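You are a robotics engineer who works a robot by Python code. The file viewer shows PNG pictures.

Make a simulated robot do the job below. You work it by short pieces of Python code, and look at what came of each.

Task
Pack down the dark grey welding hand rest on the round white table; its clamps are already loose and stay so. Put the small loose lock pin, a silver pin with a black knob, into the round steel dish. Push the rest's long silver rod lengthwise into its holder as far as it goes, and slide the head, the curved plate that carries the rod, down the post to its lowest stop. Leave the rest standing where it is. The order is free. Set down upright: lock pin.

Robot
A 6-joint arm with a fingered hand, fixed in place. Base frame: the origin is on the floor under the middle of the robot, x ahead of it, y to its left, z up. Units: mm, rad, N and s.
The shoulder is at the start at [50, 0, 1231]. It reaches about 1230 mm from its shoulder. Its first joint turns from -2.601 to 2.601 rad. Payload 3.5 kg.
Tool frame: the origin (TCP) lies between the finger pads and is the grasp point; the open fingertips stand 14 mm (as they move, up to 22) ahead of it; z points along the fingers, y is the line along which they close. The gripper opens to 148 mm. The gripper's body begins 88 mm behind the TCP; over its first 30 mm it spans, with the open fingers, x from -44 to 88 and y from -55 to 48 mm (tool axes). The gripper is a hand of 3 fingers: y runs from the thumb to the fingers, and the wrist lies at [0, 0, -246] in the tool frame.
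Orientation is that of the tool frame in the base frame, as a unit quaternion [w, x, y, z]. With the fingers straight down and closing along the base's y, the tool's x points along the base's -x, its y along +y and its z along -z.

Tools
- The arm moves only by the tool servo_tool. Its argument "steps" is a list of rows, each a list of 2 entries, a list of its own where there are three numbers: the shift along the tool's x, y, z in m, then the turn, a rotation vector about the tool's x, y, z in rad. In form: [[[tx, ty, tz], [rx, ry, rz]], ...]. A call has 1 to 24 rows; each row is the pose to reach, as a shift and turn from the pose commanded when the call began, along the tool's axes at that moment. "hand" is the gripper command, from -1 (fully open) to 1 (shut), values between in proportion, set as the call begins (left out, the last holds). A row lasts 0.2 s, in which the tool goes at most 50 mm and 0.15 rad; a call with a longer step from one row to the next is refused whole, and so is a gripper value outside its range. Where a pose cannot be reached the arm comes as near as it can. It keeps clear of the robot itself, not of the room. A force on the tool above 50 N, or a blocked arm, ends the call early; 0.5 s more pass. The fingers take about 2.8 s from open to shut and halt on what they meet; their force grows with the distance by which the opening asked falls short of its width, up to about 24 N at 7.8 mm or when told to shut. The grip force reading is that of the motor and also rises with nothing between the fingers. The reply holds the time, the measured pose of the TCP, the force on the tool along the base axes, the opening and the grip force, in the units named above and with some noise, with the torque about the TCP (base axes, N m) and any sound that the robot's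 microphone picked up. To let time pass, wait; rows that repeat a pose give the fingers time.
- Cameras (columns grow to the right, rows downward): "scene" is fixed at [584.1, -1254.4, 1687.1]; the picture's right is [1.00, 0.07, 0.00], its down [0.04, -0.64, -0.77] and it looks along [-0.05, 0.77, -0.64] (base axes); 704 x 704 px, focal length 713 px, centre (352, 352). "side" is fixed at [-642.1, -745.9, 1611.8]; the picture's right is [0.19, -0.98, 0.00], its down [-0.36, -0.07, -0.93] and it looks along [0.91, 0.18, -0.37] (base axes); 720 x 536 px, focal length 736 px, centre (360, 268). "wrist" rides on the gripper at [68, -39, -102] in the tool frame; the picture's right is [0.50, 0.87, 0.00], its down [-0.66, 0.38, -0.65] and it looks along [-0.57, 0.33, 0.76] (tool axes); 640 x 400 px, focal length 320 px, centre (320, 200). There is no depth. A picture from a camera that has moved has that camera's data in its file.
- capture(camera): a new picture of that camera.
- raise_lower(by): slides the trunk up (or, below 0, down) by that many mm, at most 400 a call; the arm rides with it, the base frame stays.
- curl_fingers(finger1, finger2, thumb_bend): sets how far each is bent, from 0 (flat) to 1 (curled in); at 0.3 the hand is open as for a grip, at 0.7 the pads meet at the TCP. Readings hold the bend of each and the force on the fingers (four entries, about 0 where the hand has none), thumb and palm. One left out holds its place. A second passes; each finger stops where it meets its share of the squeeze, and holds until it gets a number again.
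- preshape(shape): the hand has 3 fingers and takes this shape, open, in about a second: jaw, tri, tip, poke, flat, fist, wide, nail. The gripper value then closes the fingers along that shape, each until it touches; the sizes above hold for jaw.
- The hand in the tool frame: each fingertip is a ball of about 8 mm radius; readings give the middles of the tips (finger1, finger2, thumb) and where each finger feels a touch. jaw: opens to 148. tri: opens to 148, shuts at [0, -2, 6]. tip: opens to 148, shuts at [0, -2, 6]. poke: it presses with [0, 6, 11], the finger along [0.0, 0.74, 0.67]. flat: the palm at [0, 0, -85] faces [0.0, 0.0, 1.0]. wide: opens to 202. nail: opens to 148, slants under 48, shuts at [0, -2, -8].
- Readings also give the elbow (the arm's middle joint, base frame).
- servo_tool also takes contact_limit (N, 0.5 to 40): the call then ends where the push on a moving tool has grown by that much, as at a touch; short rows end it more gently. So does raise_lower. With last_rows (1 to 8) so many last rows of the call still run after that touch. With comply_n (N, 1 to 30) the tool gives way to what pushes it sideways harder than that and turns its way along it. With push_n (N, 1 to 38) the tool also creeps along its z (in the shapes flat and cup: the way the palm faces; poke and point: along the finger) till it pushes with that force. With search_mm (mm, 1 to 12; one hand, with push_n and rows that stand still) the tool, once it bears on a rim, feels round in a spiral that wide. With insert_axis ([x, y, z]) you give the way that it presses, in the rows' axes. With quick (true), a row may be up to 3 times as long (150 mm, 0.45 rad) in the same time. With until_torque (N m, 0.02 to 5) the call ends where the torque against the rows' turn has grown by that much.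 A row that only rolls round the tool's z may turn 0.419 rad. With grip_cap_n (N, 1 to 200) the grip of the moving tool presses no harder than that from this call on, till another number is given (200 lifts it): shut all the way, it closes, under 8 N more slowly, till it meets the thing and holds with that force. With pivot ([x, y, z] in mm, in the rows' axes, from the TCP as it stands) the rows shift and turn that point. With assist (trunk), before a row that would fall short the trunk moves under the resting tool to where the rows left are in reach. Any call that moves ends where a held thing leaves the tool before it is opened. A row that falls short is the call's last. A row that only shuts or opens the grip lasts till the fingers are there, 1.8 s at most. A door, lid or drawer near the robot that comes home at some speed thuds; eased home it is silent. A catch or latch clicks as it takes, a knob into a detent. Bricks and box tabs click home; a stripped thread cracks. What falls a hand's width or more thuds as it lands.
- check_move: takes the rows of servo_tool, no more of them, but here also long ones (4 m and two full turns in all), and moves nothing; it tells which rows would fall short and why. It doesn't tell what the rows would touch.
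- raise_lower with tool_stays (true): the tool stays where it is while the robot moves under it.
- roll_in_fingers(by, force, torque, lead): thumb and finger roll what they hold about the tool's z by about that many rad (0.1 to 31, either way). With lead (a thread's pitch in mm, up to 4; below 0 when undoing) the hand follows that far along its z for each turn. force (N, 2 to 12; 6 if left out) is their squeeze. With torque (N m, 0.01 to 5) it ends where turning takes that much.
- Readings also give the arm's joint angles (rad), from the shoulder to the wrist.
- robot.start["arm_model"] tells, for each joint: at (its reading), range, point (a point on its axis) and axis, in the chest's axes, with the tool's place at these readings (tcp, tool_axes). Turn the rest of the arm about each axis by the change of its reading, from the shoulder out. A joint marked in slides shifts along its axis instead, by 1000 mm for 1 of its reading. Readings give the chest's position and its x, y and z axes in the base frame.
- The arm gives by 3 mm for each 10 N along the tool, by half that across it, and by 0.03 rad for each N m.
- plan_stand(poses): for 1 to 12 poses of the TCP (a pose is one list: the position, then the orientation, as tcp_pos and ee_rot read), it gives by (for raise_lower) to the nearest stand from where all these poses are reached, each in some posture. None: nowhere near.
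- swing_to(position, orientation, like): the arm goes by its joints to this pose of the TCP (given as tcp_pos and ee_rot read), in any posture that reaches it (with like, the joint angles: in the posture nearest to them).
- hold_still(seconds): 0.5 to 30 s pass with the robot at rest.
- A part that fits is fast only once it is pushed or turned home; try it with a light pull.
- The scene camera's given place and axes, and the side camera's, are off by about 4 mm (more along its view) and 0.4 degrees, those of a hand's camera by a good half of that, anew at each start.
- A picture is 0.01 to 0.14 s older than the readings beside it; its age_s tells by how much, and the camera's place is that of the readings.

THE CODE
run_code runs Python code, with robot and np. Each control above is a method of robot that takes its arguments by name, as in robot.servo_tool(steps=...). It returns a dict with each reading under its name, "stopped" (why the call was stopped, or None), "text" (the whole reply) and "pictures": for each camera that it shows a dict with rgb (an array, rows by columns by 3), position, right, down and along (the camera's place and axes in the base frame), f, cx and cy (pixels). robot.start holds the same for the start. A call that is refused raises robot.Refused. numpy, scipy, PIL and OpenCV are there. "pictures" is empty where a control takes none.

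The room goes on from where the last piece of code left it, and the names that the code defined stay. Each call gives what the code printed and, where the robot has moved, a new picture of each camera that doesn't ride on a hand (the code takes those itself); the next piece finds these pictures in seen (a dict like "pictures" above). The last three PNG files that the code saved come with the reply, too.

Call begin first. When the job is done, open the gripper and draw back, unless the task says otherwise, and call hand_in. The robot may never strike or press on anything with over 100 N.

Request:
begin()

```text
The code runs in /workdir/runs/start0.
time_s: 0.0
tcp_pos: [839.5, -268.1, 985.4]
ee_rot: [0.0, 0.0, 1.0, 0.0]
ft_force: [-0.3, 0.2, 0.1]
wrist_torque: [0.02, 0.03, 0.02]
grip_width: 147.7
gripper_force: 0.1
shape: jaw
bend: [0.3, 0.3, 0.3]
finger forces: [0.1, 0.0, 0.1, 0.0, 0.0, 0.1]
fingertips: [[71.5, 41.0, 6.8], [-70.6, 41.5, 6.6], [-0.1, -82.5, 6.5]]
joint angles: [0.326, 0.0, 0.173, 0.222, 0.0, -1.571, -1.897]
elbow: [745.3, -236.0, 1232.8]
trunk travel left (down, up): [-746.0, 224.0]
chest position: [-0.9, -1.6, 1231.3]
chest axes: [[1.0, 0.0, 0.0], [0.0, 1.0, 0.0], [0.0, 0.0, 1.0]]
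at 0 s; pictures: scene, side
```

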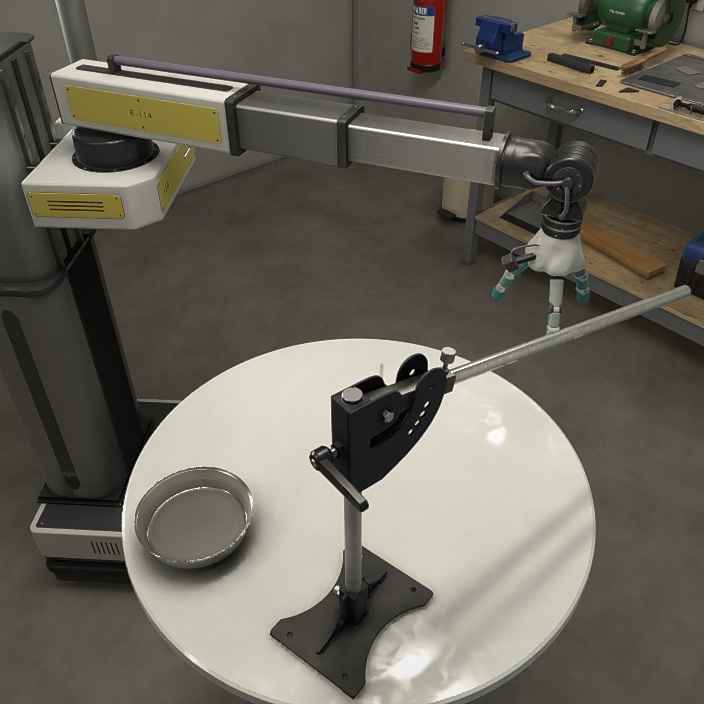

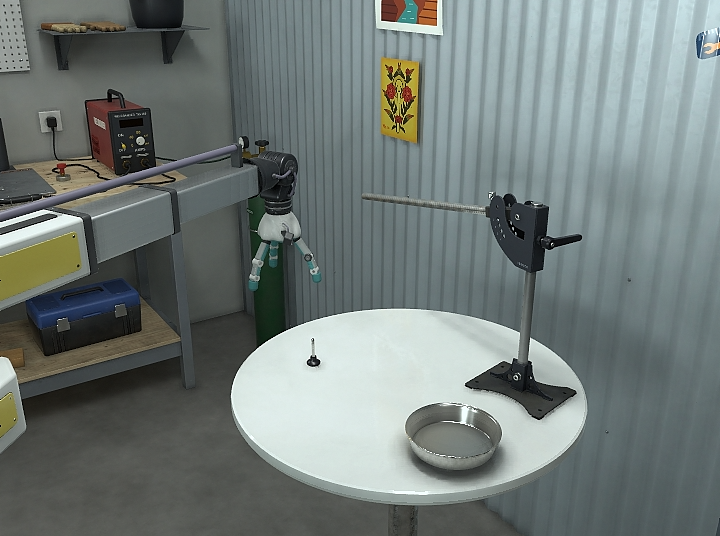

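```python
import json
s=robot.start
for k,v in s.items():
    if k!='pictures': print(k, v)
for k,p in s['pictures'].items():
    print(k,{a:b for a,b in p.items() if a!='rgb'})
from PIL import Image
def crop(rgb,box,sc,name):
    im=Image.fromarray(rgb).crop(box); im=im.resize((im.width*sc,im.height*sc),Image.BICUBIC); im.save(name)
crop(s['pictures']['scene']['rgb'],(280,320,500,540),4,'a.png')
crop(s['pictures']['side']['rgb'],(440,170,600,430),4,'b.png')
w=robot.capture(camera='wrist')
print(w.keys())
Image.fromarray(w['pictures']['wrist']['rgb']).save('c.png')
print({a:b for a,b in w['pictures']['wrist'].items() if a!='rgb'})
```

```text
stopped None
text time_s: 0.0
tcp_pos: [839.5, -268.1, 985.4]
ee_rot: [0.0, 0.0, 1.0, 0.0]
ft_force: [-0.3, 0.2, 0.1]
wrist_torque: [0.02, 0.03, 0.02]
grip_width: 147.7
gripper_force: 0.1
shape: jaw
bend: [0.3, 0.3, 0.3]
finger forces: [0.1, 0.0, 0.1, 0.0, 0.0, 0.1]
fingertips: [[71.5, 41.0, 6.8], [-70.6, 41.5, 6.6], [-0.1, -82.5, 6.5]]
joint angles: [0.326, 0.0, 0.173, 0.222, 0.0, -1.571, -1.897]
elbow: [745.3, -236.0, 1232.8]
trunk travel left (down, up): [-746.0, 224.0]
chest position: [-0.9, -1.6, 1231.3]
chest axes: [[1.0, 0.0, 0.0], [0.0, 1.0, 0.0], [0.0, 0.0, 1.0]]
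time_s 0.0
tcp_pos [839.5, -268.1, 985.4]
ee_rot [0.0, 0.0, 1.0, 0.0]
ft_force [-0.3, 0.2, 0.1]
wrist_torque [0.02, 0.03, 0.02]
grip_width 147.7
gripper_force 0.1
shape jaw
bend [0.3, 0.3, 0.3]
finger forces [0.1, 0.0, 0.1, 0.0, 0.0, 0.1]
fingertips [[71.5, 41.0, 6.8], [-70.6, 41.5, 6.6], [-0.1, -82.5, 6.5]]
joint angles [0.326, 0.0, 0.173, 0.222, 0.0, -1.571, -1.897]
elbow [745.3, -236.0, 1232.8]
trunk travel left (down, up) [-746.0, 224.0]
chest position [-0.9, -1.6, 1231.3]
chest axes [[1.0, 0.0, 0.0], [0.0, 1.0, 0.0], [0.0, 0.0, 1.0]]
arm_model {'at': [0.32725, 0.0, 0.17244, 0.22113, 0.0, -1.5708, -1.89805], 'range': [[-2.56563, 2.56563], [0.0, 0.0], [0.0, 0.27925], [0.0, 0.27925], [-2.86234, 2.86234], [-2.00713, 2.00713], [-3.00197, 3.00197]], 'point': [[50.0, 0.0, -109.9], [50.0, 0.0, 0.1], [516.3, -158.3, 0.1], [744.7, -235.8, 0.1], [744.7, -235.8, 0.1], [839.4, -267.9, 0.1], [839.4, -267.9, -64.9]], 'axis': [[0.0, 0.0, -1.0], [0.0, 0.0, 0.0], [0.947, -0.3214, 0.0], [0.947, -0.3214, 0.0], [0.947, -0.3214, 0.0], [-0.3214, -0.947, 0.0], [0.0, 0.0, -1.0]], 'slides': [False, False, True, True, False, False, False], 'tcp': [839.4, -267.9, -245.6], 'tool_axes': [[-1.0, -0.0001, 0.0], [-0.0001, 1.0, 0.0], [0.0, 0.0, -1.0]]}
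scene {'position': array([  584.1, -1254.4,  1687.1]), 'right': array([0.9976, 0.0689, 0.    ]), 'down': array([ 0.0439, -0.6355, -0.7709]), 'along': array([-0.0531,  0.769 , -0.637 ]), 'f': 712.7, 'cx': 352.0, 'cy': 352.0, 'age_s': 0.02}
wrist {'position': array([ 771.3, -306.7, 1086.2]), 'right': array([-5.00e-01,  8.66e-01, -8.00e-04]), 'down': array([0.6549, 0.3788, 0.654 ]), 'along': array([ 0.5665,  0.3265, -0.7565]), 'f': 320.4, 'cx': 320.0, 'cy': 200.0, 'age_s': 0.036}
side {'position': array([-642.1, -745.9, 1611.8]), 'right': array([ 0.1933, -0.9811,  0.    ]), 'down': array([-0.3589, -0.0707, -0.9307]), 'along': array([ 0.9131,  0.1799, -0.3658]), 'f': 736.3, 'cx': 360.0, 'cy': 268.0, 'age_s': 0.018}
dict_keys(['stopped', 'text', 'taken', 'pictures'])
{'position': array([ 771.3, -306.7, 1086.2]), 'right': array([-5.00e-01,  8.66e-01, -8.00e-04]), 'down': array([0.6549, 0.3788, 0.654 ]), 'along': array([ 0.5665,  0.3265, -0.7565]), 'f': 320.4, 'cx': 320.0, 'cy': 200.0, 'age_s': 0.036}
at 0 s; pictures: a.png, b.png, c.png
```

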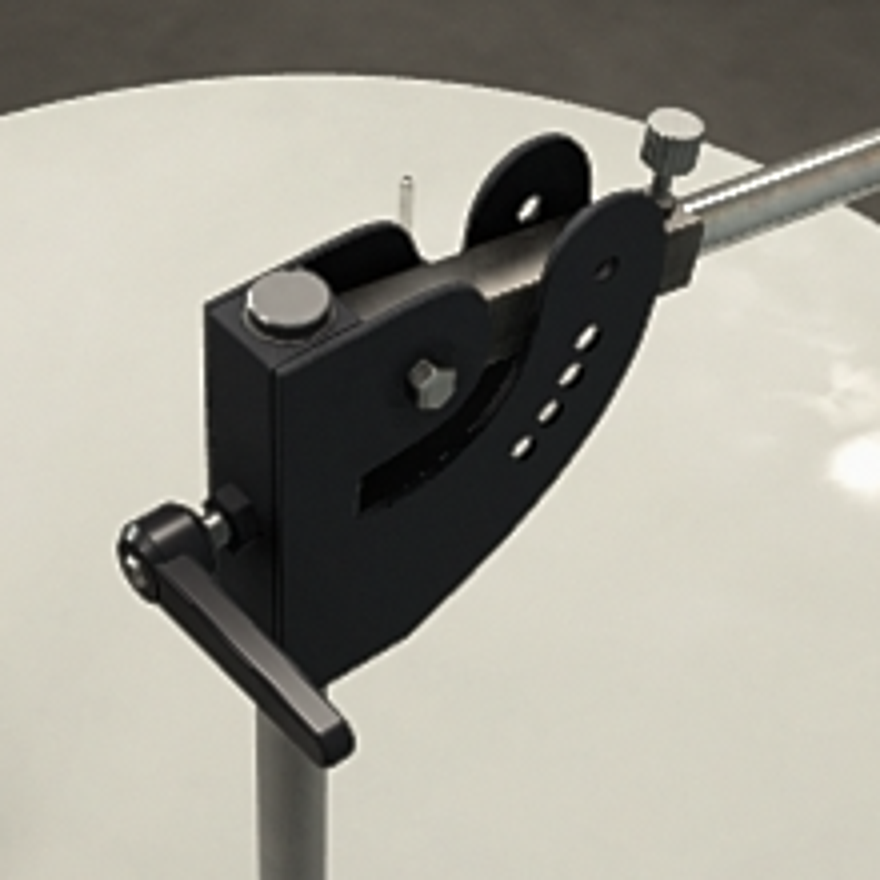

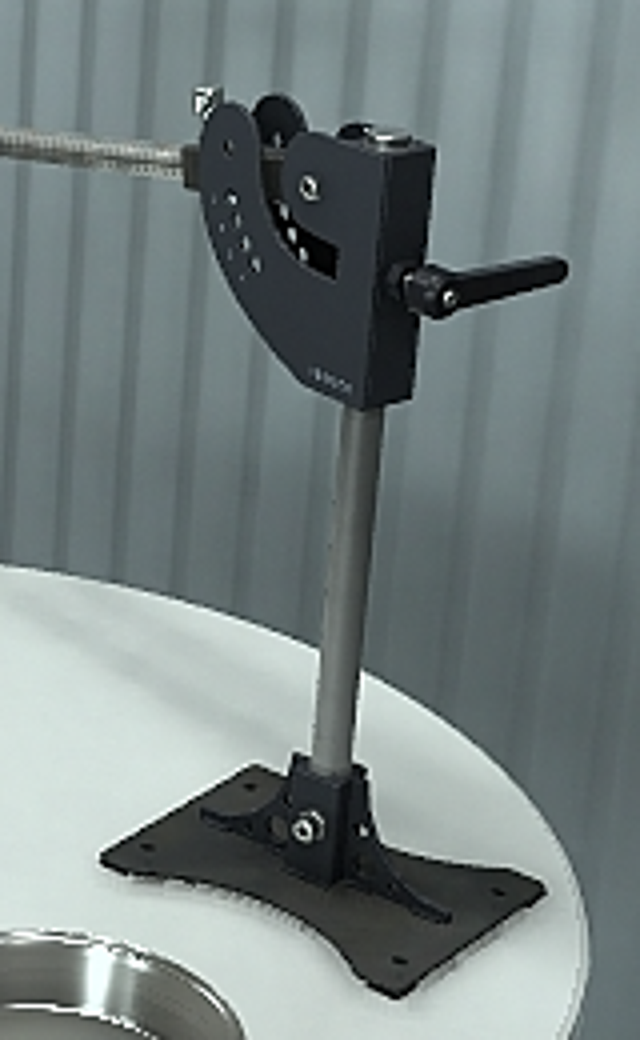

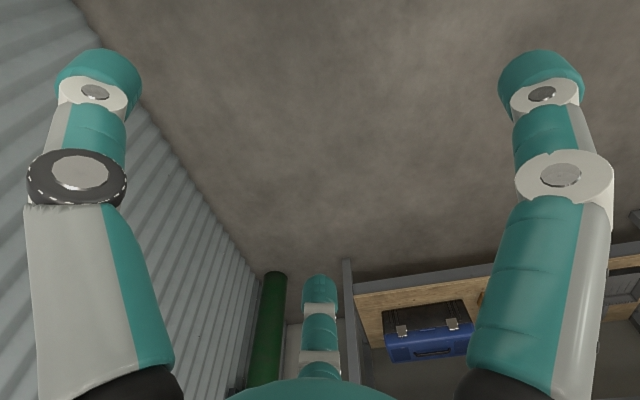

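```python
P0=s['pictures']
def ray(p,u,v):
    d=np.array(p['along'])+np.array(p['right'])*(u-p['cx'])/p['f']+np.array(p['down'])*(v-p['cy'])/p['f']
    return np.array(p['position'],float), d/np.linalg.norm(d)
def tri(*obs):
    A=np.zeros((3,3));b=np.zeros(3);R=[]
    for p,u,v in obs:
        o,d=ray(p,u,v);M=np.eye(3)-np.outer(d,d);A+=M;b+=M@o;R.append((o,M))
    x=np.linalg.solve(A,b)
    return np.round(x,1),[round(float(np.linalg.norm(M@(x-o))),1) for o,M in R]
def proj(p,x):
    d=np.array(x,float)-p['position'];z=d@p['along']
    return np.round([p['cx']+p['f']*(d@p['right'])/z,p['cy']+p['f']*(d@p['down'])/z],1)
def onz(p,u,v,z):
    o,d=ray(p,u,v);return np.round(o+d*(z-o[2])/d[2],1)
S,D=P0['scene'],P0['side']
for n,a,b in [('post top',(352,395),(536.5,203)),('rod tip',(688,290.5),(363,196.5)),('screw top',(448.5,352),(491.5,193.5)),('pin top',(381.5,364.5),(313,338.5)),('lever tip',(363,506),(580,238)),('lever hub',(315,459),(551,243.5)),('rod at holder',(454,378),(487,212)),('post bottom',(353,590),(523.5,362)),('dish bottom',(198,520),(453,443))]:
    print(n,tri((S,*a),(D,*b)))
crop(S['rgb'],(250,520,460,704),4,'a.png')
crop(D['rgb'],(280,320,360,380),10,'b.png')
crop(S['rgb'],(430,260,704,400),4,'c.png')
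```

```text
post top (array([ 553.4, -805.8, 1268.8]), [1.1, 1.1])
rod tip (array([ 980.4, -433.5, 1140.5]), [0.3, 0.3])
screw top (array([ 639.3, -730.4, 1258.1]), [0.1, 0.1])
pin top (array([ 572.3, -416.4,  972.7]), [1.7, 1.7])
lever tip (array([ 567.1, -880.4, 1210.3]), [1.2, 1.2])
lever hub (array([ 522. , -832. , 1212.2]), [0.2, 0.2])
rod at holder (array([ 648.1, -724.7, 1220.9]), [0.0, 0.0])
post bottom (array([ 554.9, -808.8,  973.6]), [1.3, 1.3])
dish bottom (array([ 345.8, -699.2,  932.5]), [1.6, 1.6])
at 0 s; pictures: a.png, b.png, c.png
```

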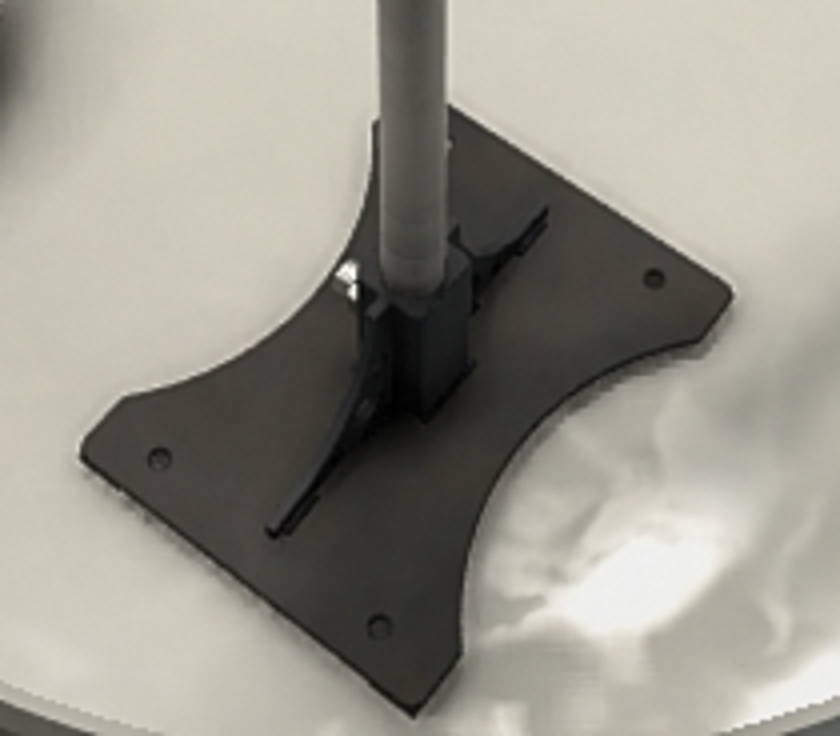

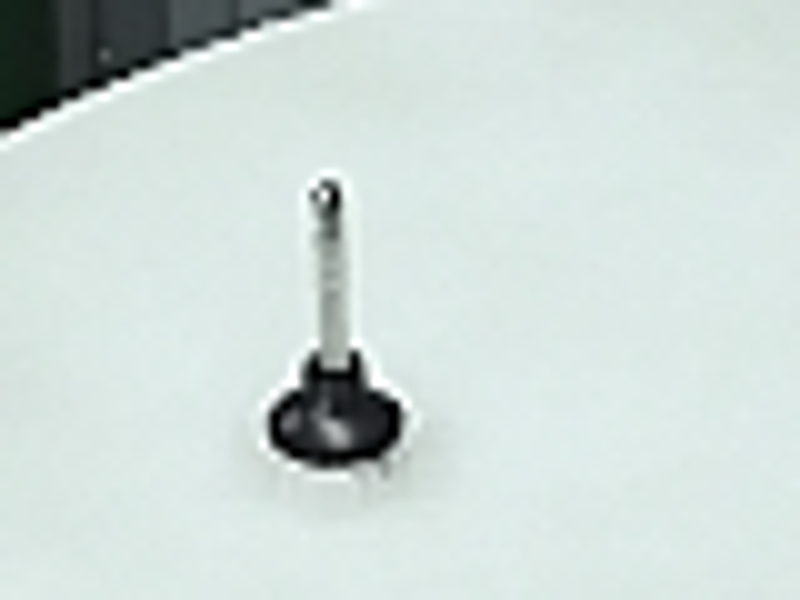

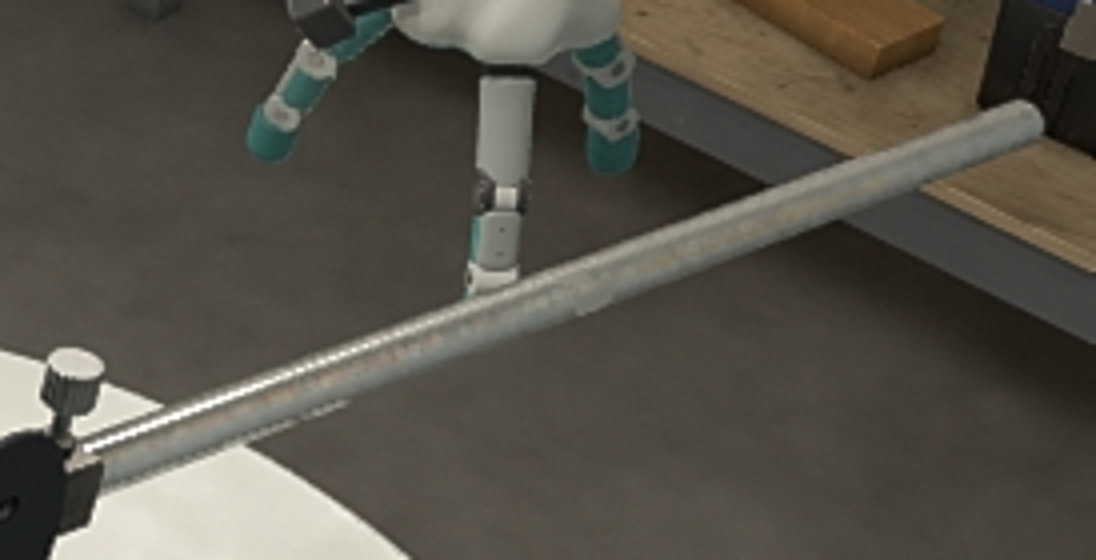

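```python
for a,b in [((270,633),(538,419)),((353.5,699),(577,392)),((433.5,593),(504,361)),((362.5,546),(465,385)),((290,634.7),(540,410)),((344.7,676.7),(564.2,392.7)),((413.5,589.7),(502.5,366.7))]:
    print(tri((S,*a),(D,*b)))
from scipy.spatial.transform import Rotation as Rot
def q2R(q): return Rot.from_quat([q[1],q[2],q[3],q[0]]).as_matrix()
def R2q(R):
    x,y,z,w=Rot.from_matrix(R).as_quat(); return [float(w),float(x),float(y),float(z)]
last=s
def upd(r):
    global last
    last=r; return r
def pose(): return np.array(last['tcp_pos'],float), q2R(last['ee_rot'])
def show(r=None,keys=('stopped','time_s','tcp_pos','ee_rot','ft_force','wrist_torque','grip_width','gripper_force','joint angles','trunk travel left (down, up)')):
    r=r or last
    print({k:r.get(k) for k in keys})
def rows_to(p,R=None,step=40,astep=0.12,n=None):
    p0,R0=pose()
    if R is None: R=R0
    d=R0.T@(np.array(p,float)-p0); rv=Rot.from_matrix(R0.T@R).as_rotvec()
    n=n or max(1,int(np.ceil(max(np.linalg.norm(d)/step,np.linalg.norm(rv)/astep))))
    return [[list(map(float,d*i/n/1000)),list(map(float,rv*i/n))] for i in range(1,n+1)]
def move(p,R=None,step=40,astep=0.12,n=None,**kw):
    rows=rows_to(p,R,step,astep,n)
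    assert len(rows)<=24,len(rows)
    r=upd(robot.servo_tool(steps=rows,**kw)); return r
def Rdown(phi):
    # fingers down; tool y (thumb->fingers) has heading phi
    y=np.array([np.cos(phi),np.sin(phi),0]);z=np.array([0,0,-1.]);return np.column_stack([np.cross(y,z),y,z])
def wrist(name=None,sc=2):
    p=robot.capture(camera='wrist')['pictures']['wrist']
    if name: crop(p['rgb'],(0,0,640,400),sc,name)
    return p
print(robot.check_move(steps=rows_to([839.5,-268,1080]))['text'])
print(robot.check_move(steps=rows_to([572,-416,1080],n=6))['text'])
```

```text
(array([ 461.3, -836.1,  918.1]), [1.0, 1.0])
(array([ 561.7, -906.2,  920.3]), [0.0, 0.0])
(array([ 648.7, -775.8,  922.8]), [0.1, 0.1])
(array([ 560.1, -707.4,  912.4]), [0.7, 0.7])
(array([ 484.8, -839.3,  922. ]), [0.4, 0.4])
(array([ 550.7, -883.4,  922.4]), [0.4, 0.4])
(array([ 624.8, -773.3,  923.1]), [0.0, 0.0])
would fall short: row 1, 2, 3 (row 1: the arm can't take that pose from this posture; short by 32.0 mm and 0.0 rad; no clear posture reaches the last pose from here; with assist the robot looks for a place from which the rows are in reach)
fingertips at the last pose, as now bent (base frame): [[768.0, -227.0, 1074.0], [910.0, -227.0, 1074.0], [839.0, -350.0, 1074.0]]
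would fall short: row 1, 2, 3, 4, 5, 6 (row 1: the arm can't take that pose from this posture; short by 49.0 mm and 0.0 rad; no clear posture reaches the last pose from here; with assist the robot looks for a place from which the rows are in reach)
fingertips at the last pose, as now bent (base frame): [[501.0, -375.0, 1074.0], [643.0, -375.0, 1074.0], [572.0, -498.0, 1074.0]]
at 0 s; pictures: scene, side
```

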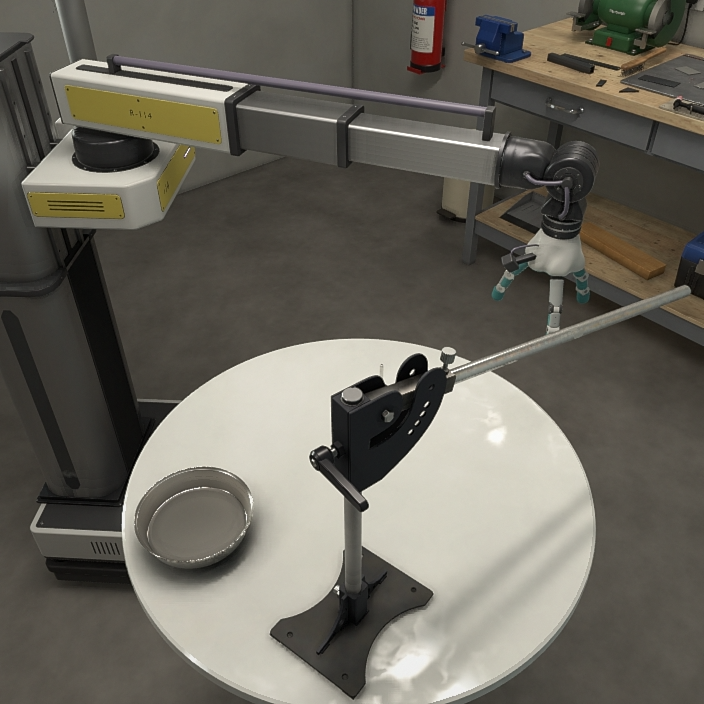

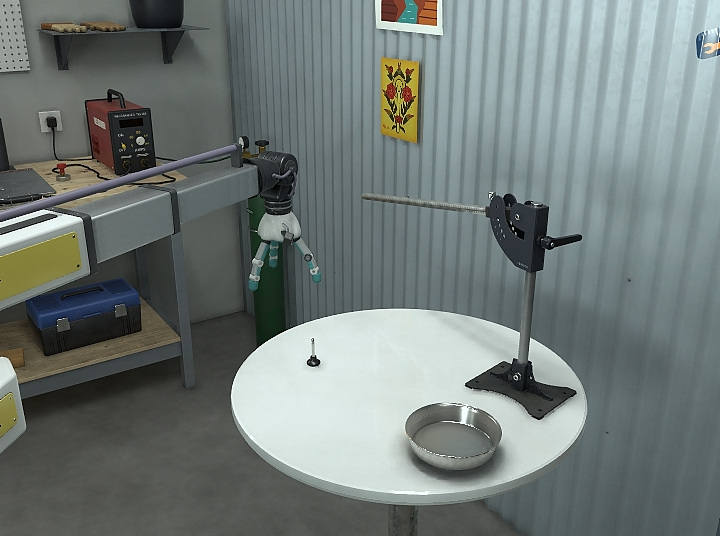

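```python
upd(robot.raise_lower(by=60)); show()
p,R=pose()
print(robot.check_move(steps=rows_to([572,-416,p[2]]))['text'])
move([572,-416,p[2]]); show()
W1=wrist('a.png'); print(proj(W1,[572.3,-416.4,972.7]),proj(W1,[572.3,-416.4,918]))
```

```text
{'stopped': None, 'time_s': 1.2, 'tcp_pos': [840.0, -267.8, 1044.9], 'ee_rot': [0.0, 0.0, 1.0, 0.0], 'ft_force': [0.4, 0.4, 0.0], 'wrist_torque': [0.0, 0.0, -0.03], 'grip_width': 147.7, 'gripper_force': 0.1, 'joint angles': [0.326, 0.0, 0.173, 0.222, 0.0, -1.571, -1.899], 'trunk travel left (down, up)': [-806.0, 164.0]}
every row is in reach
fingertips at the last pose, as now bent (base frame): [[500.0, -375.0, 1039.0], [642.0, -375.0, 1039.0], [571.0, -498.0, 1039.0]]
{'stopped': None, 'time_s': 3.3, 'tcp_pos': [572.7, -414.9, 1044.8], 'ee_rot': [0.0, 0.0, 1.0, 0.001], 'ft_force': [0.6, -0.5, 0.7], 'wrist_torque': [0.04, 0.03, -0.04], 'grip_width': 147.7, 'gripper_force': 0.0, 'joint angles': [0.674, 0.0, 0.091, 0.136, 0.002, -1.571, -2.244], 'trunk travel left (down, up)': [-806.0, 164.0]}
[316.5 104.5] [317.1  70.7]
at 3 s; pictures: scene, side, a.png
```

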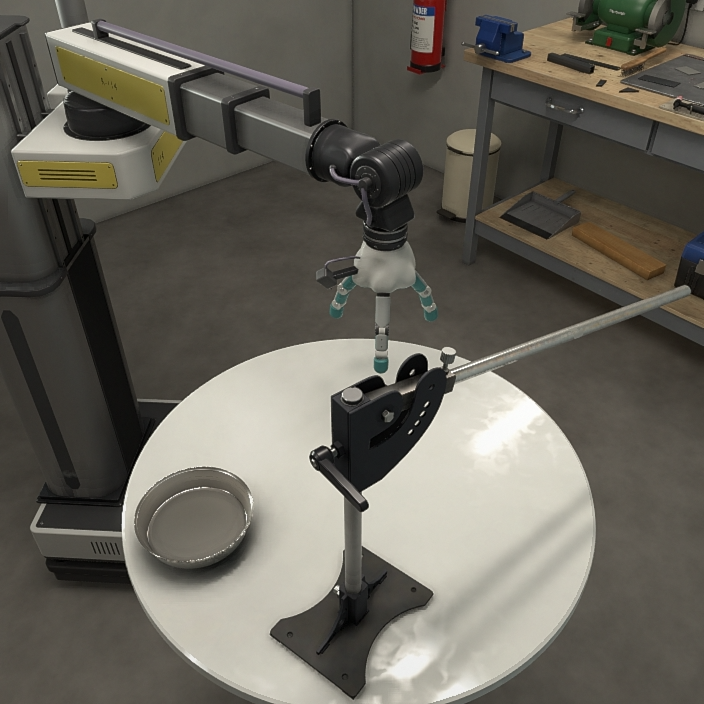

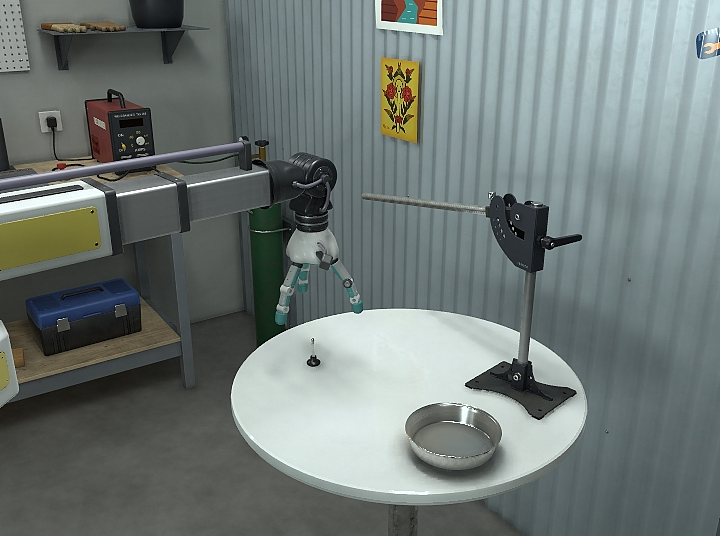

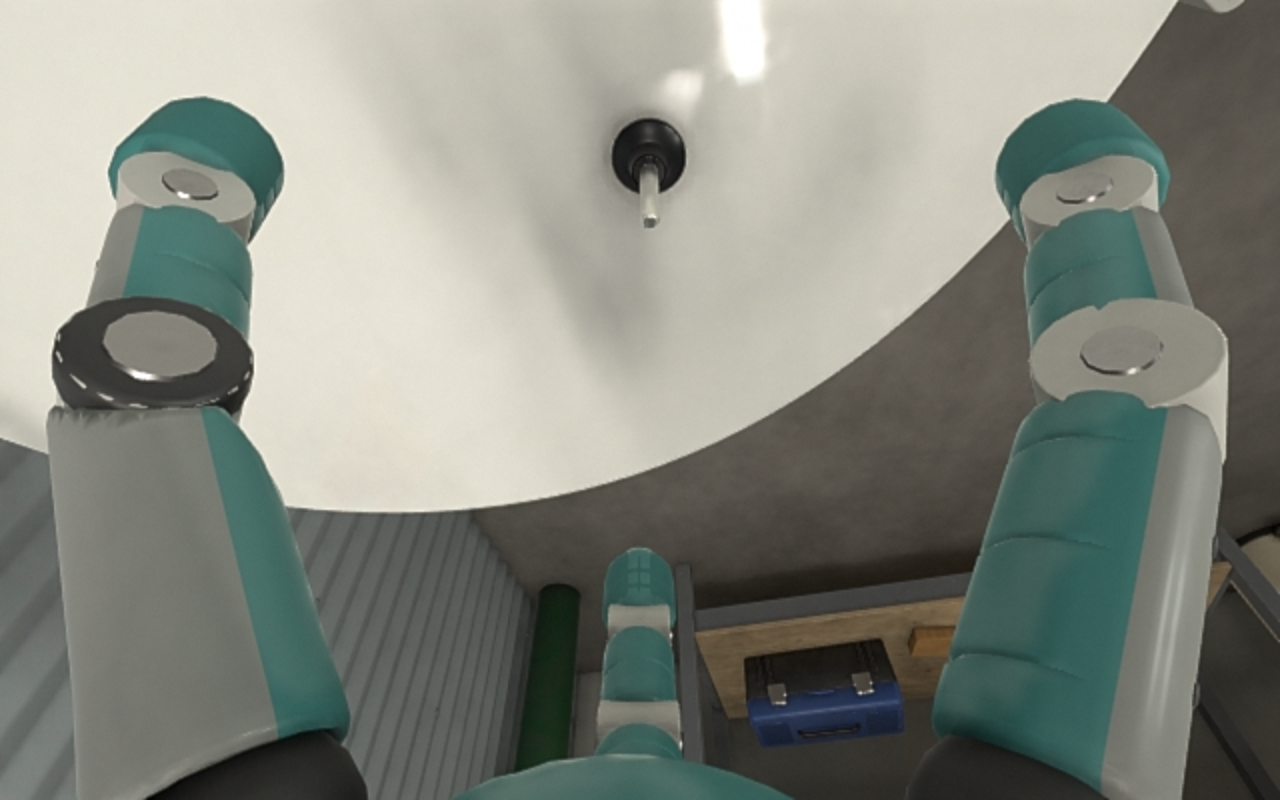

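```python
upd(robot.raise_lower(by=-25))
p,R=pose()
W2=wrist()
move(p,Rdown(np.pi/2+np.radians(60))); show()
W3=wrist()
move(p,Rdown(np.pi/2-np.radians(60))); show()
W4=wrist()
def mont(Ws,x,half=50,sc=5,name='a.png'):
    ims=[];orig=[]
    for W in Ws:
        u,v=proj(W,x);u0,v0=int(u)-half,int(v)-half
        ims.append(np.array(Image.fromarray(W['rgb']).crop((u0,v0,u0+2*half,v0+2*half)).resize((2*half*sc,2*half*sc),Image.BICUBIC)));orig.append((u0,v0))
    Image.fromarray(np.hstack(ims)).save(name);print(orig)
mont([W2,W3,W4],[572,-414,945])
```

```text
{'stopped': None, 'time_s': 5.9, 'tcp_pos': [573.8, -414.2, 1021.2], 'ee_rot': [-0.002, -0.377, 0.926, -0.004], 'ft_force': [-0.7, -0.9, -0.1], 'wrist_torque': [0.02, 0.05, 0.0], 'grip_width': 147.7, 'gripper_force': 0.1, 'joint angles': [0.667, 0.0, 0.091, 0.134, -0.007, -1.566, -3.007], 'trunk travel left (down, up)': [-781.0, 189.0]}
{'stopped': None, 'time_s': 9.6, 'tcp_pos': [570.8, -415.4, 1019.9], 'ee_rot': [-0.001, 0.501, 0.866, -0.001], 'ft_force': [-0.1, -0.6, 0.3], 'wrist_torque': [0.02, -0.02, -0.03], 'grip_width': 147.7, 'gripper_force': 0.1, 'joint angles': [0.672, 0.0, 0.094, 0.134, 0.0, -1.574, -1.196], 'trunk travel left (down, up)': [-781.0, 189.0]}
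[(270, 54), (270, 52), (269, 52)]
at 10 s; pictures: scene, side, a.png
```

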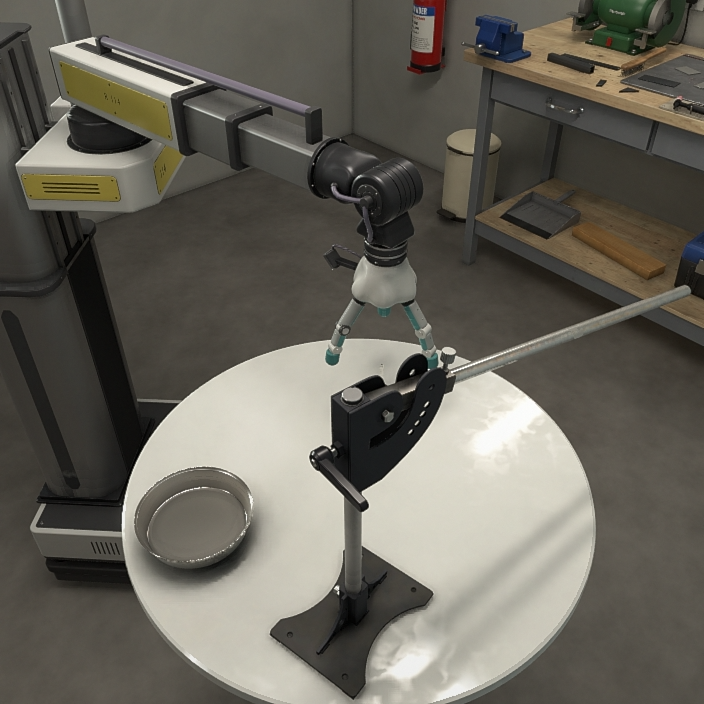

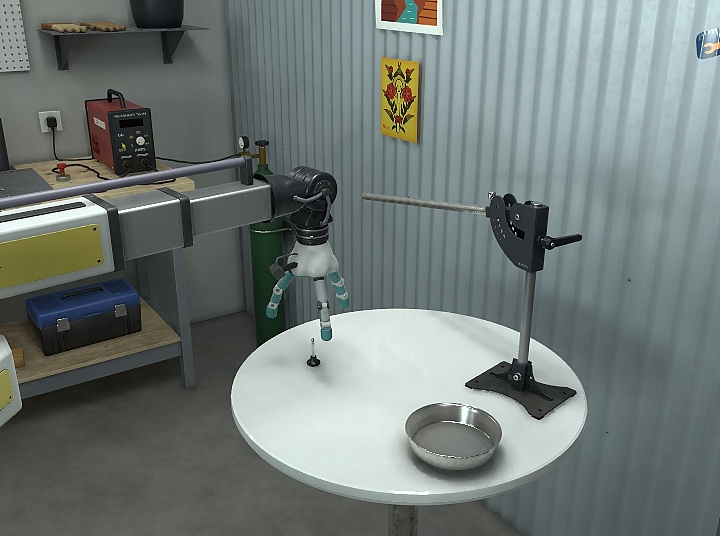

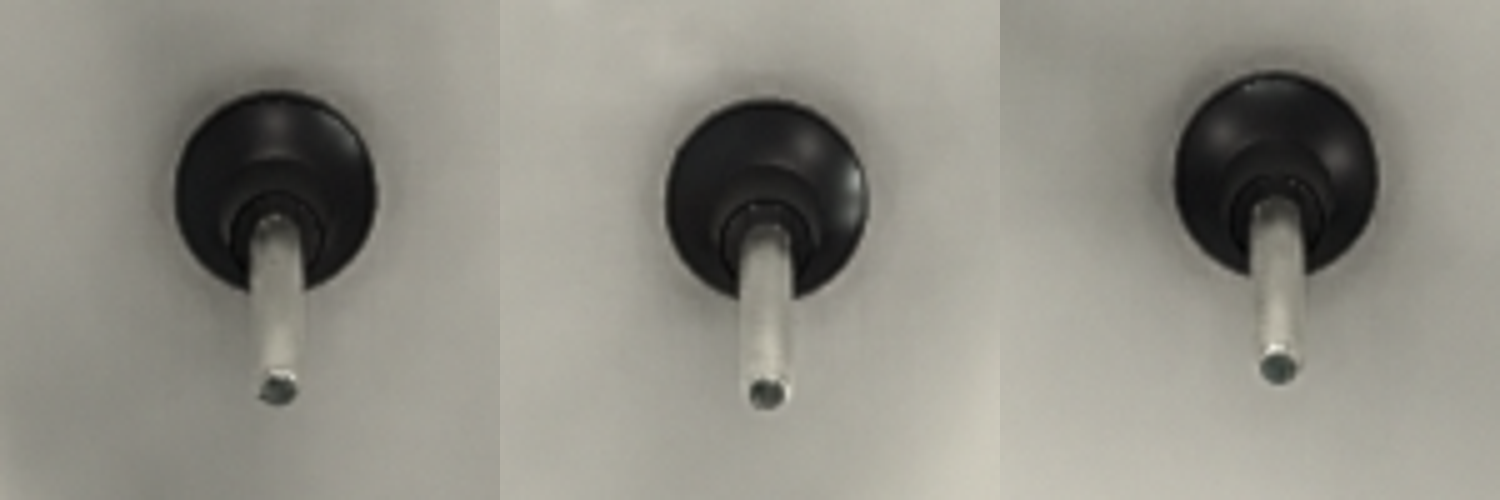

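```python
print('tip',tri((W2,270+279/5,54+389/5),(W3,270+266/5,52+393/5),(W4,269+279/5,52+368/5)))
print('tip+side',tri((W2,270+279/5,54+389/5),(W3,270+266/5,52+393/5),(W4,269+279/5,52+368/5),(D,312.6,338.3),(S,381.5,364.5)))
print('knob',tri((W2,270+276/5,54+193/5),(W3,270+266/5,52+201/5),(W4,269+276/5,52+175/5)))
print('knob+side',tri((W2,270+276/5,54+193/5),(W3,270+266/5,52+201/5),(W4,269+276/5,52+175/5),(D,313.5,362.6)))
crop(S['rgb'],(120,450,270,585),6,'a.png')
crop(D['rgb'],(395,390,515,480),8,'b.png')
```

```text
tip (array([ 571.7, -411.4,  974.8]), [0.1, 0.6, 0.6])
tip+side (array([ 572.7, -412.5,  972.2]), [1.9, 2.3, 1.1, 2.6, 3.9])
knob (array([ 571.6, -411.1,  924.9]), [0.1, 0.8, 0.7])
knob+side (array([ 572.2, -412. ,  922.7]), [1.4, 1.6, 1.0, 3.3])
at 10 s; pictures: a.png, b.png
```

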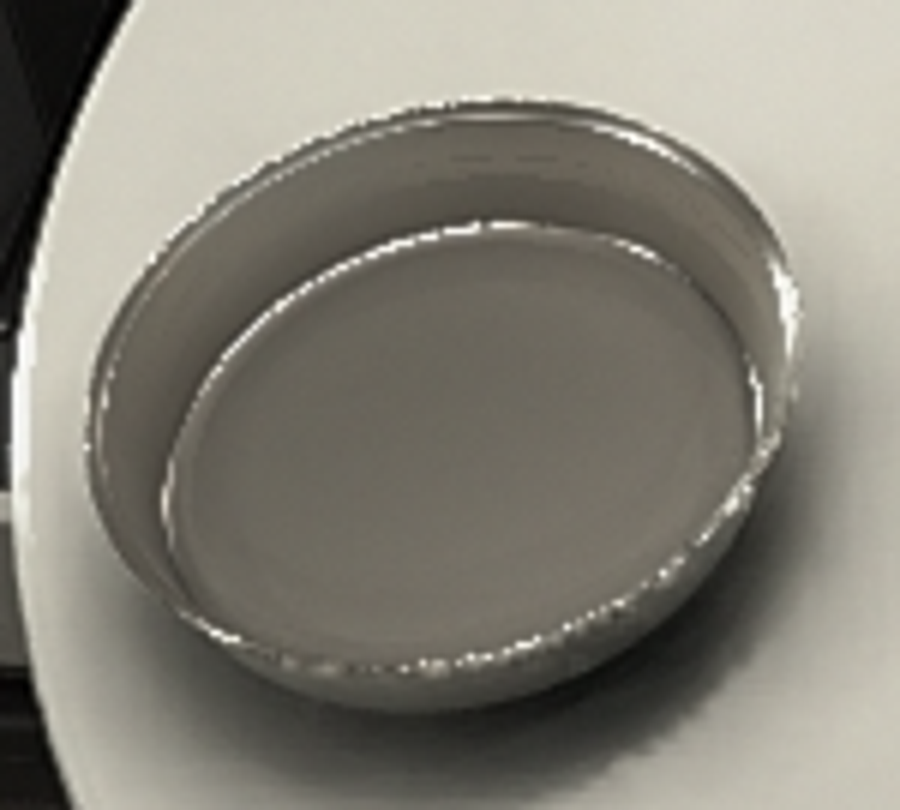

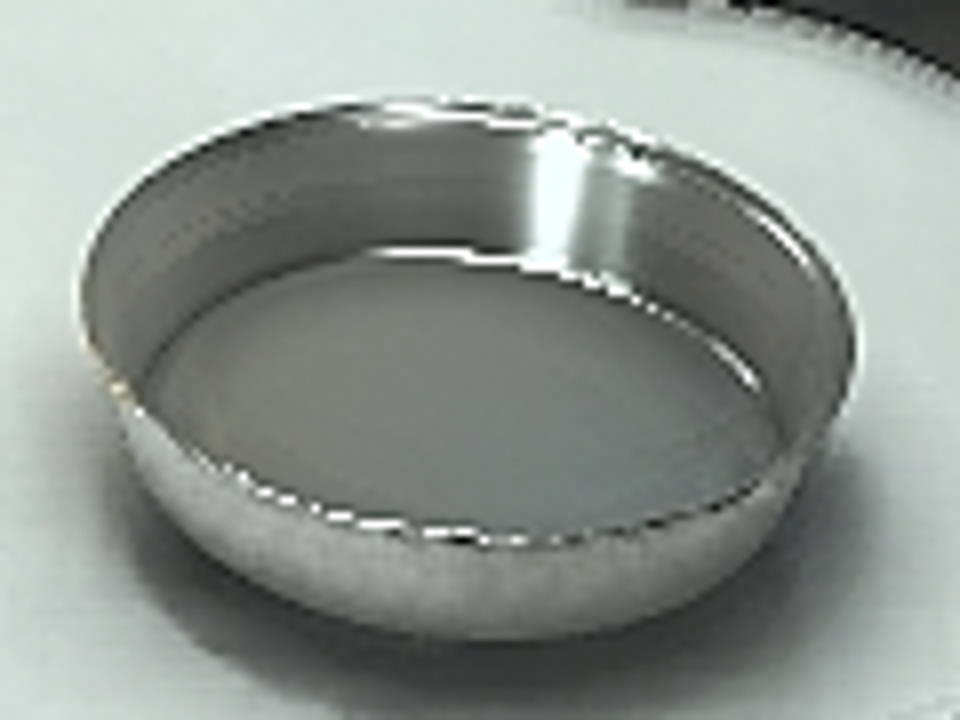

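```python
from scipy.optimize import least_squares
ps=[(120+x/6,450+y/6) for x,y in [(87,440),(500,98),(800,320),(400,668),(200,210),(700,165),(650,590),(185,615)]]
pd=[(395+x/8,390+y/8) for x,y in [(78,300),(430,97),(858,350),(520,542),(200,140),(700,160),(250,480),(750,495)]]
def onz_(p,u,v,z):
    o,d=ray(p,u,v);return o+d*(z-o[2])/d[2]
def res(a):
    return [np.linalg.norm(onz_(S,u,v,a[2])[:2]-a[:2])-a[3] for u,v in ps]+[np.linalg.norm(onz_(D,u,v,a[2])[:2]-a[:2])-a[3] for u,v in pd]
r=least_squares(res,[346,-699,955,80]);print(r.x,np.round(r.fun,1))
move([571.7,-411.4,1020],Rdown(np.pi/2-np.radians(30)));show()
r=upd(robot.preshape(shape='tip'));print(r['text'])
r=upd(robot.servo_tool(steps=[[[0,0,0],[0,0,0]]]*6,hand=0.5));print(r['text'])
W5=wrist('a.png')
```

```text
[ 346.65231627 -701.48798321  957.76764404   74.8265425 ] [-0.2 -1.7 -1.3  0.1 -0.9 -4.1  0.7  0.7  2.7  2.1 -1.4  0.7  3.2 -0.6
 -0.2  0.2]
{'stopped': None, 'time_s': 11.2, 'tcp_pos': [572.3, -411.4, 1020.4], 'ee_rot': [-0.002, 0.258, 0.966, 0.0], 'ft_force': [0.2, -0.1, -0.1], 'wrist_torque': [0.0, 0.01, 0.01], 'grip_width': 147.7, 'gripper_force': 0.1, 'joint angles': [0.667, 0.0, 0.094, 0.133, -0.002, -1.574, -1.714], 'trunk travel left (down, up)': [-781.0, 189.0]}
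time_s: 12.1
tcp_pos: [572.4, -411.4, 1020.4]
ee_rot: [-0.002, 0.261, 0.965, 0.0]
ft_force: [-0.4, -0.2, 0.7]
wrist_torque: [-0.04, -0.03, -0.01]
grip_width: 147.7
gripper_force: 0.1
shape: tip
bend: [0.3, 0.3, 0.3]
finger forces: [0.0, 0.1, 0.0, 0.0, 0.1, 0.0]
fingertips: [[71.5, 41.0, 6.8], [-70.6, 41.5, 6.6], [-0.1, -82.5, 6.5]]
joint angles: [0.667, 0.0, 0.094, 0.133, -0.002, -1.574, -1.712]
elbow: [497.9, -349.4, 1264.8]
trunk travel left (down, up): [-781.0, 189.0]
chest position: [-0.4, 0.3, 1266.6]
chest axes: [[1.0, 0.0, 0.0], [0.0, 1.0, 0.0], [0.0, 0.0, 1.0]]
time_s: 15.6
tcp_pos: [572.4, -411.4, 1020.4]
ee_rot: [-0.002, 0.261, 0.965, 0.0]
ft_force: [0.4, -0.5, -0.1]
mean force: [-0.01, 0.02, 0.09]
wrist_torque: [-0.04, 0.04, 0.01]
grip_width: 36.9
gripper_force: 0.1
shape: tip
bend: [0.6, 0.6, 0.6]
finger forces: [0.0, 0.0, 0.0, 0.0, 0.1, 0.1]
fingertips: [[23.5, 13.8, 5.6], [-23.4, 12.9, 5.7], [0.1, -27.3, 6.1]]
joint angles: [0.667, 0.0, 0.094, 0.133, -0.002, -1.574, -1.712]
elbow: [497.9, -349.4, 1264.8]
joints allow a turn about the tool's z of: [4.712, -1.222]
trunk travel left (down, up): [-781.0, 189.0]
chest position: [-0.4, 0.3, 1266.6]
chest axes: [[1.0, 0.0, 0.0], [0.0, 1.0, 0.0], [0.0, 0.0, 1.0]]
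at 16 s; pictures: scene, side, a.png
```

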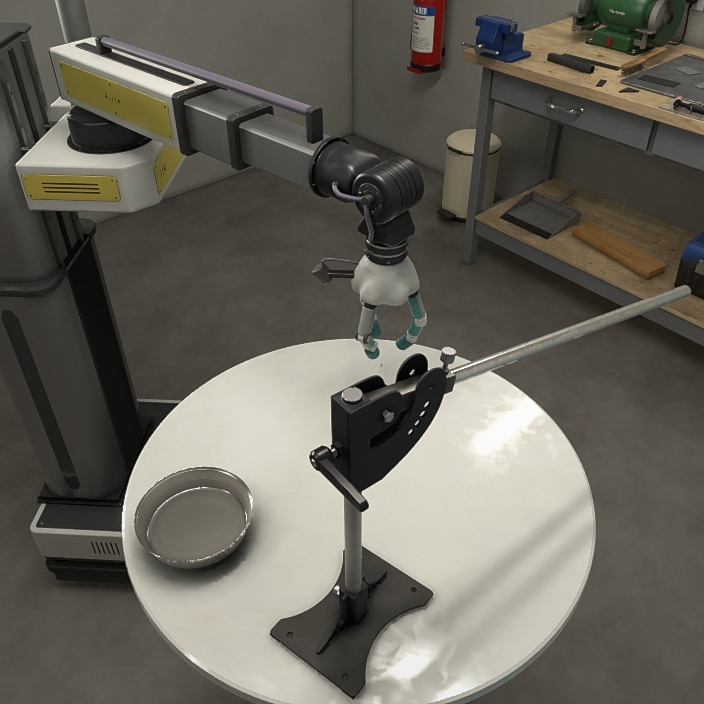

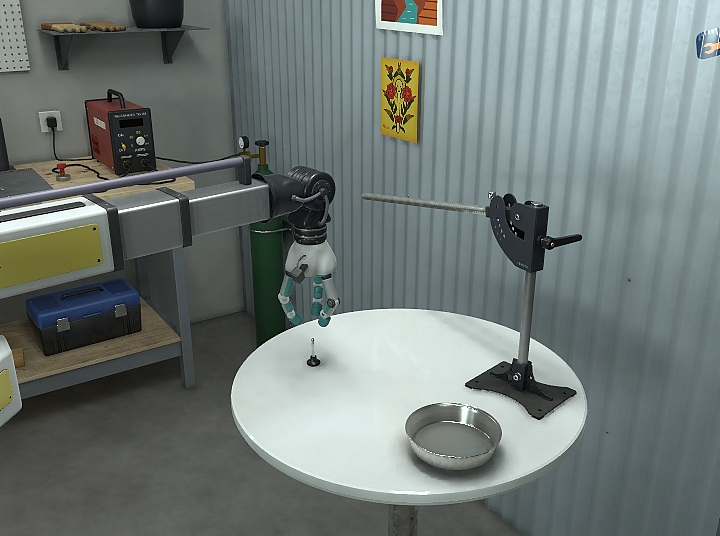

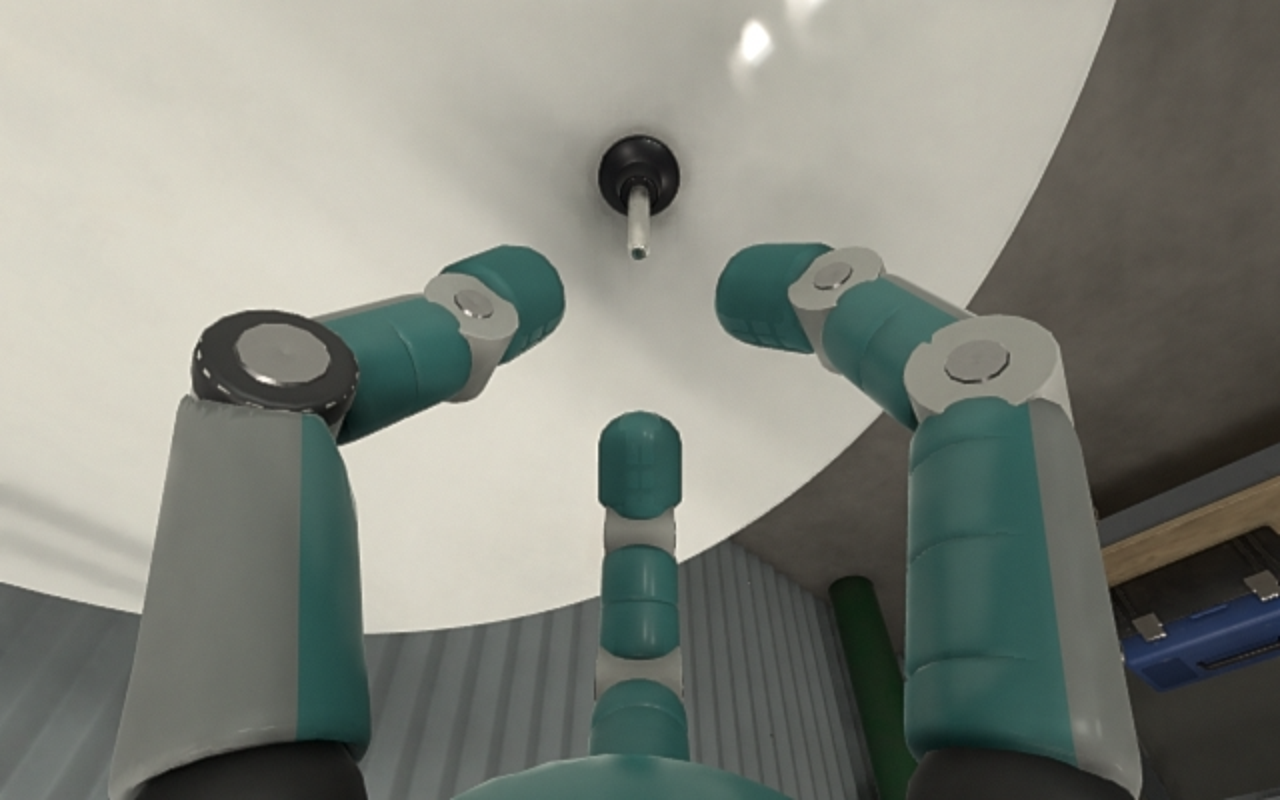

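```python
upd(robot.raise_lower(by=-45,contact_limit=3));show()
W6=wrist()
upd(robot.raise_lower(by=955-last['tcp_pos'][2],contact_limit=3));show()
W7=wrist('a.png')
mont([W6,W7],[571.7,-411.4,950],half=70,sc=5,name='b.png')
for W in (W6,W7): print(proj(W,[571.7,-411.4,974.8]),proj(W,[571.7,-411.4,924.9]))
crop(robot.capture(camera='side')['pictures']['side']['rgb'],(270,300,360,380),10,'c.png')
```

```text
{'stopped': None, 'time_s': 18.8, 'tcp_pos': [573.0, -413.0, 975.9], 'ee_rot': [-0.002, 0.261, 0.965, 0.0], 'ft_force': [-0.5, -0.8, -0.3], 'wrist_torque': [-0.02, -0.01, 0.01], 'grip_width': 36.9, 'gripper_force': 0.1, 'joint angles': [0.667, 0.0, 0.094, 0.133, -0.002, -1.574, -1.712], 'trunk travel left (down, up)': [-736.0, 234.0]}
{'stopped': None, 'time_s': 20.7, 'tcp_pos': [573.2, -412.1, 955.2], 'ee_rot': [-0.002, 0.261, 0.965, 0.0], 'ft_force': [-1.1, -0.5, -1.1], 'wrist_torque': [-0.03, -0.03, 0.04], 'grip_width': 36.9, 'gripper_force': 0.0, 'joint angles': [0.667, 0.0, 0.094, 0.133, -0.002, -1.574, -1.714], 'trunk travel left (down, up)': [-715.0, 255.0]}
[(250, 78), (251, 103)]
[320.3 181.2] [320.  122.8]
[322.2 215.2] [321.5 141.3]
at 21 s; pictures: scene, side, a.png, b.png, c.png
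```

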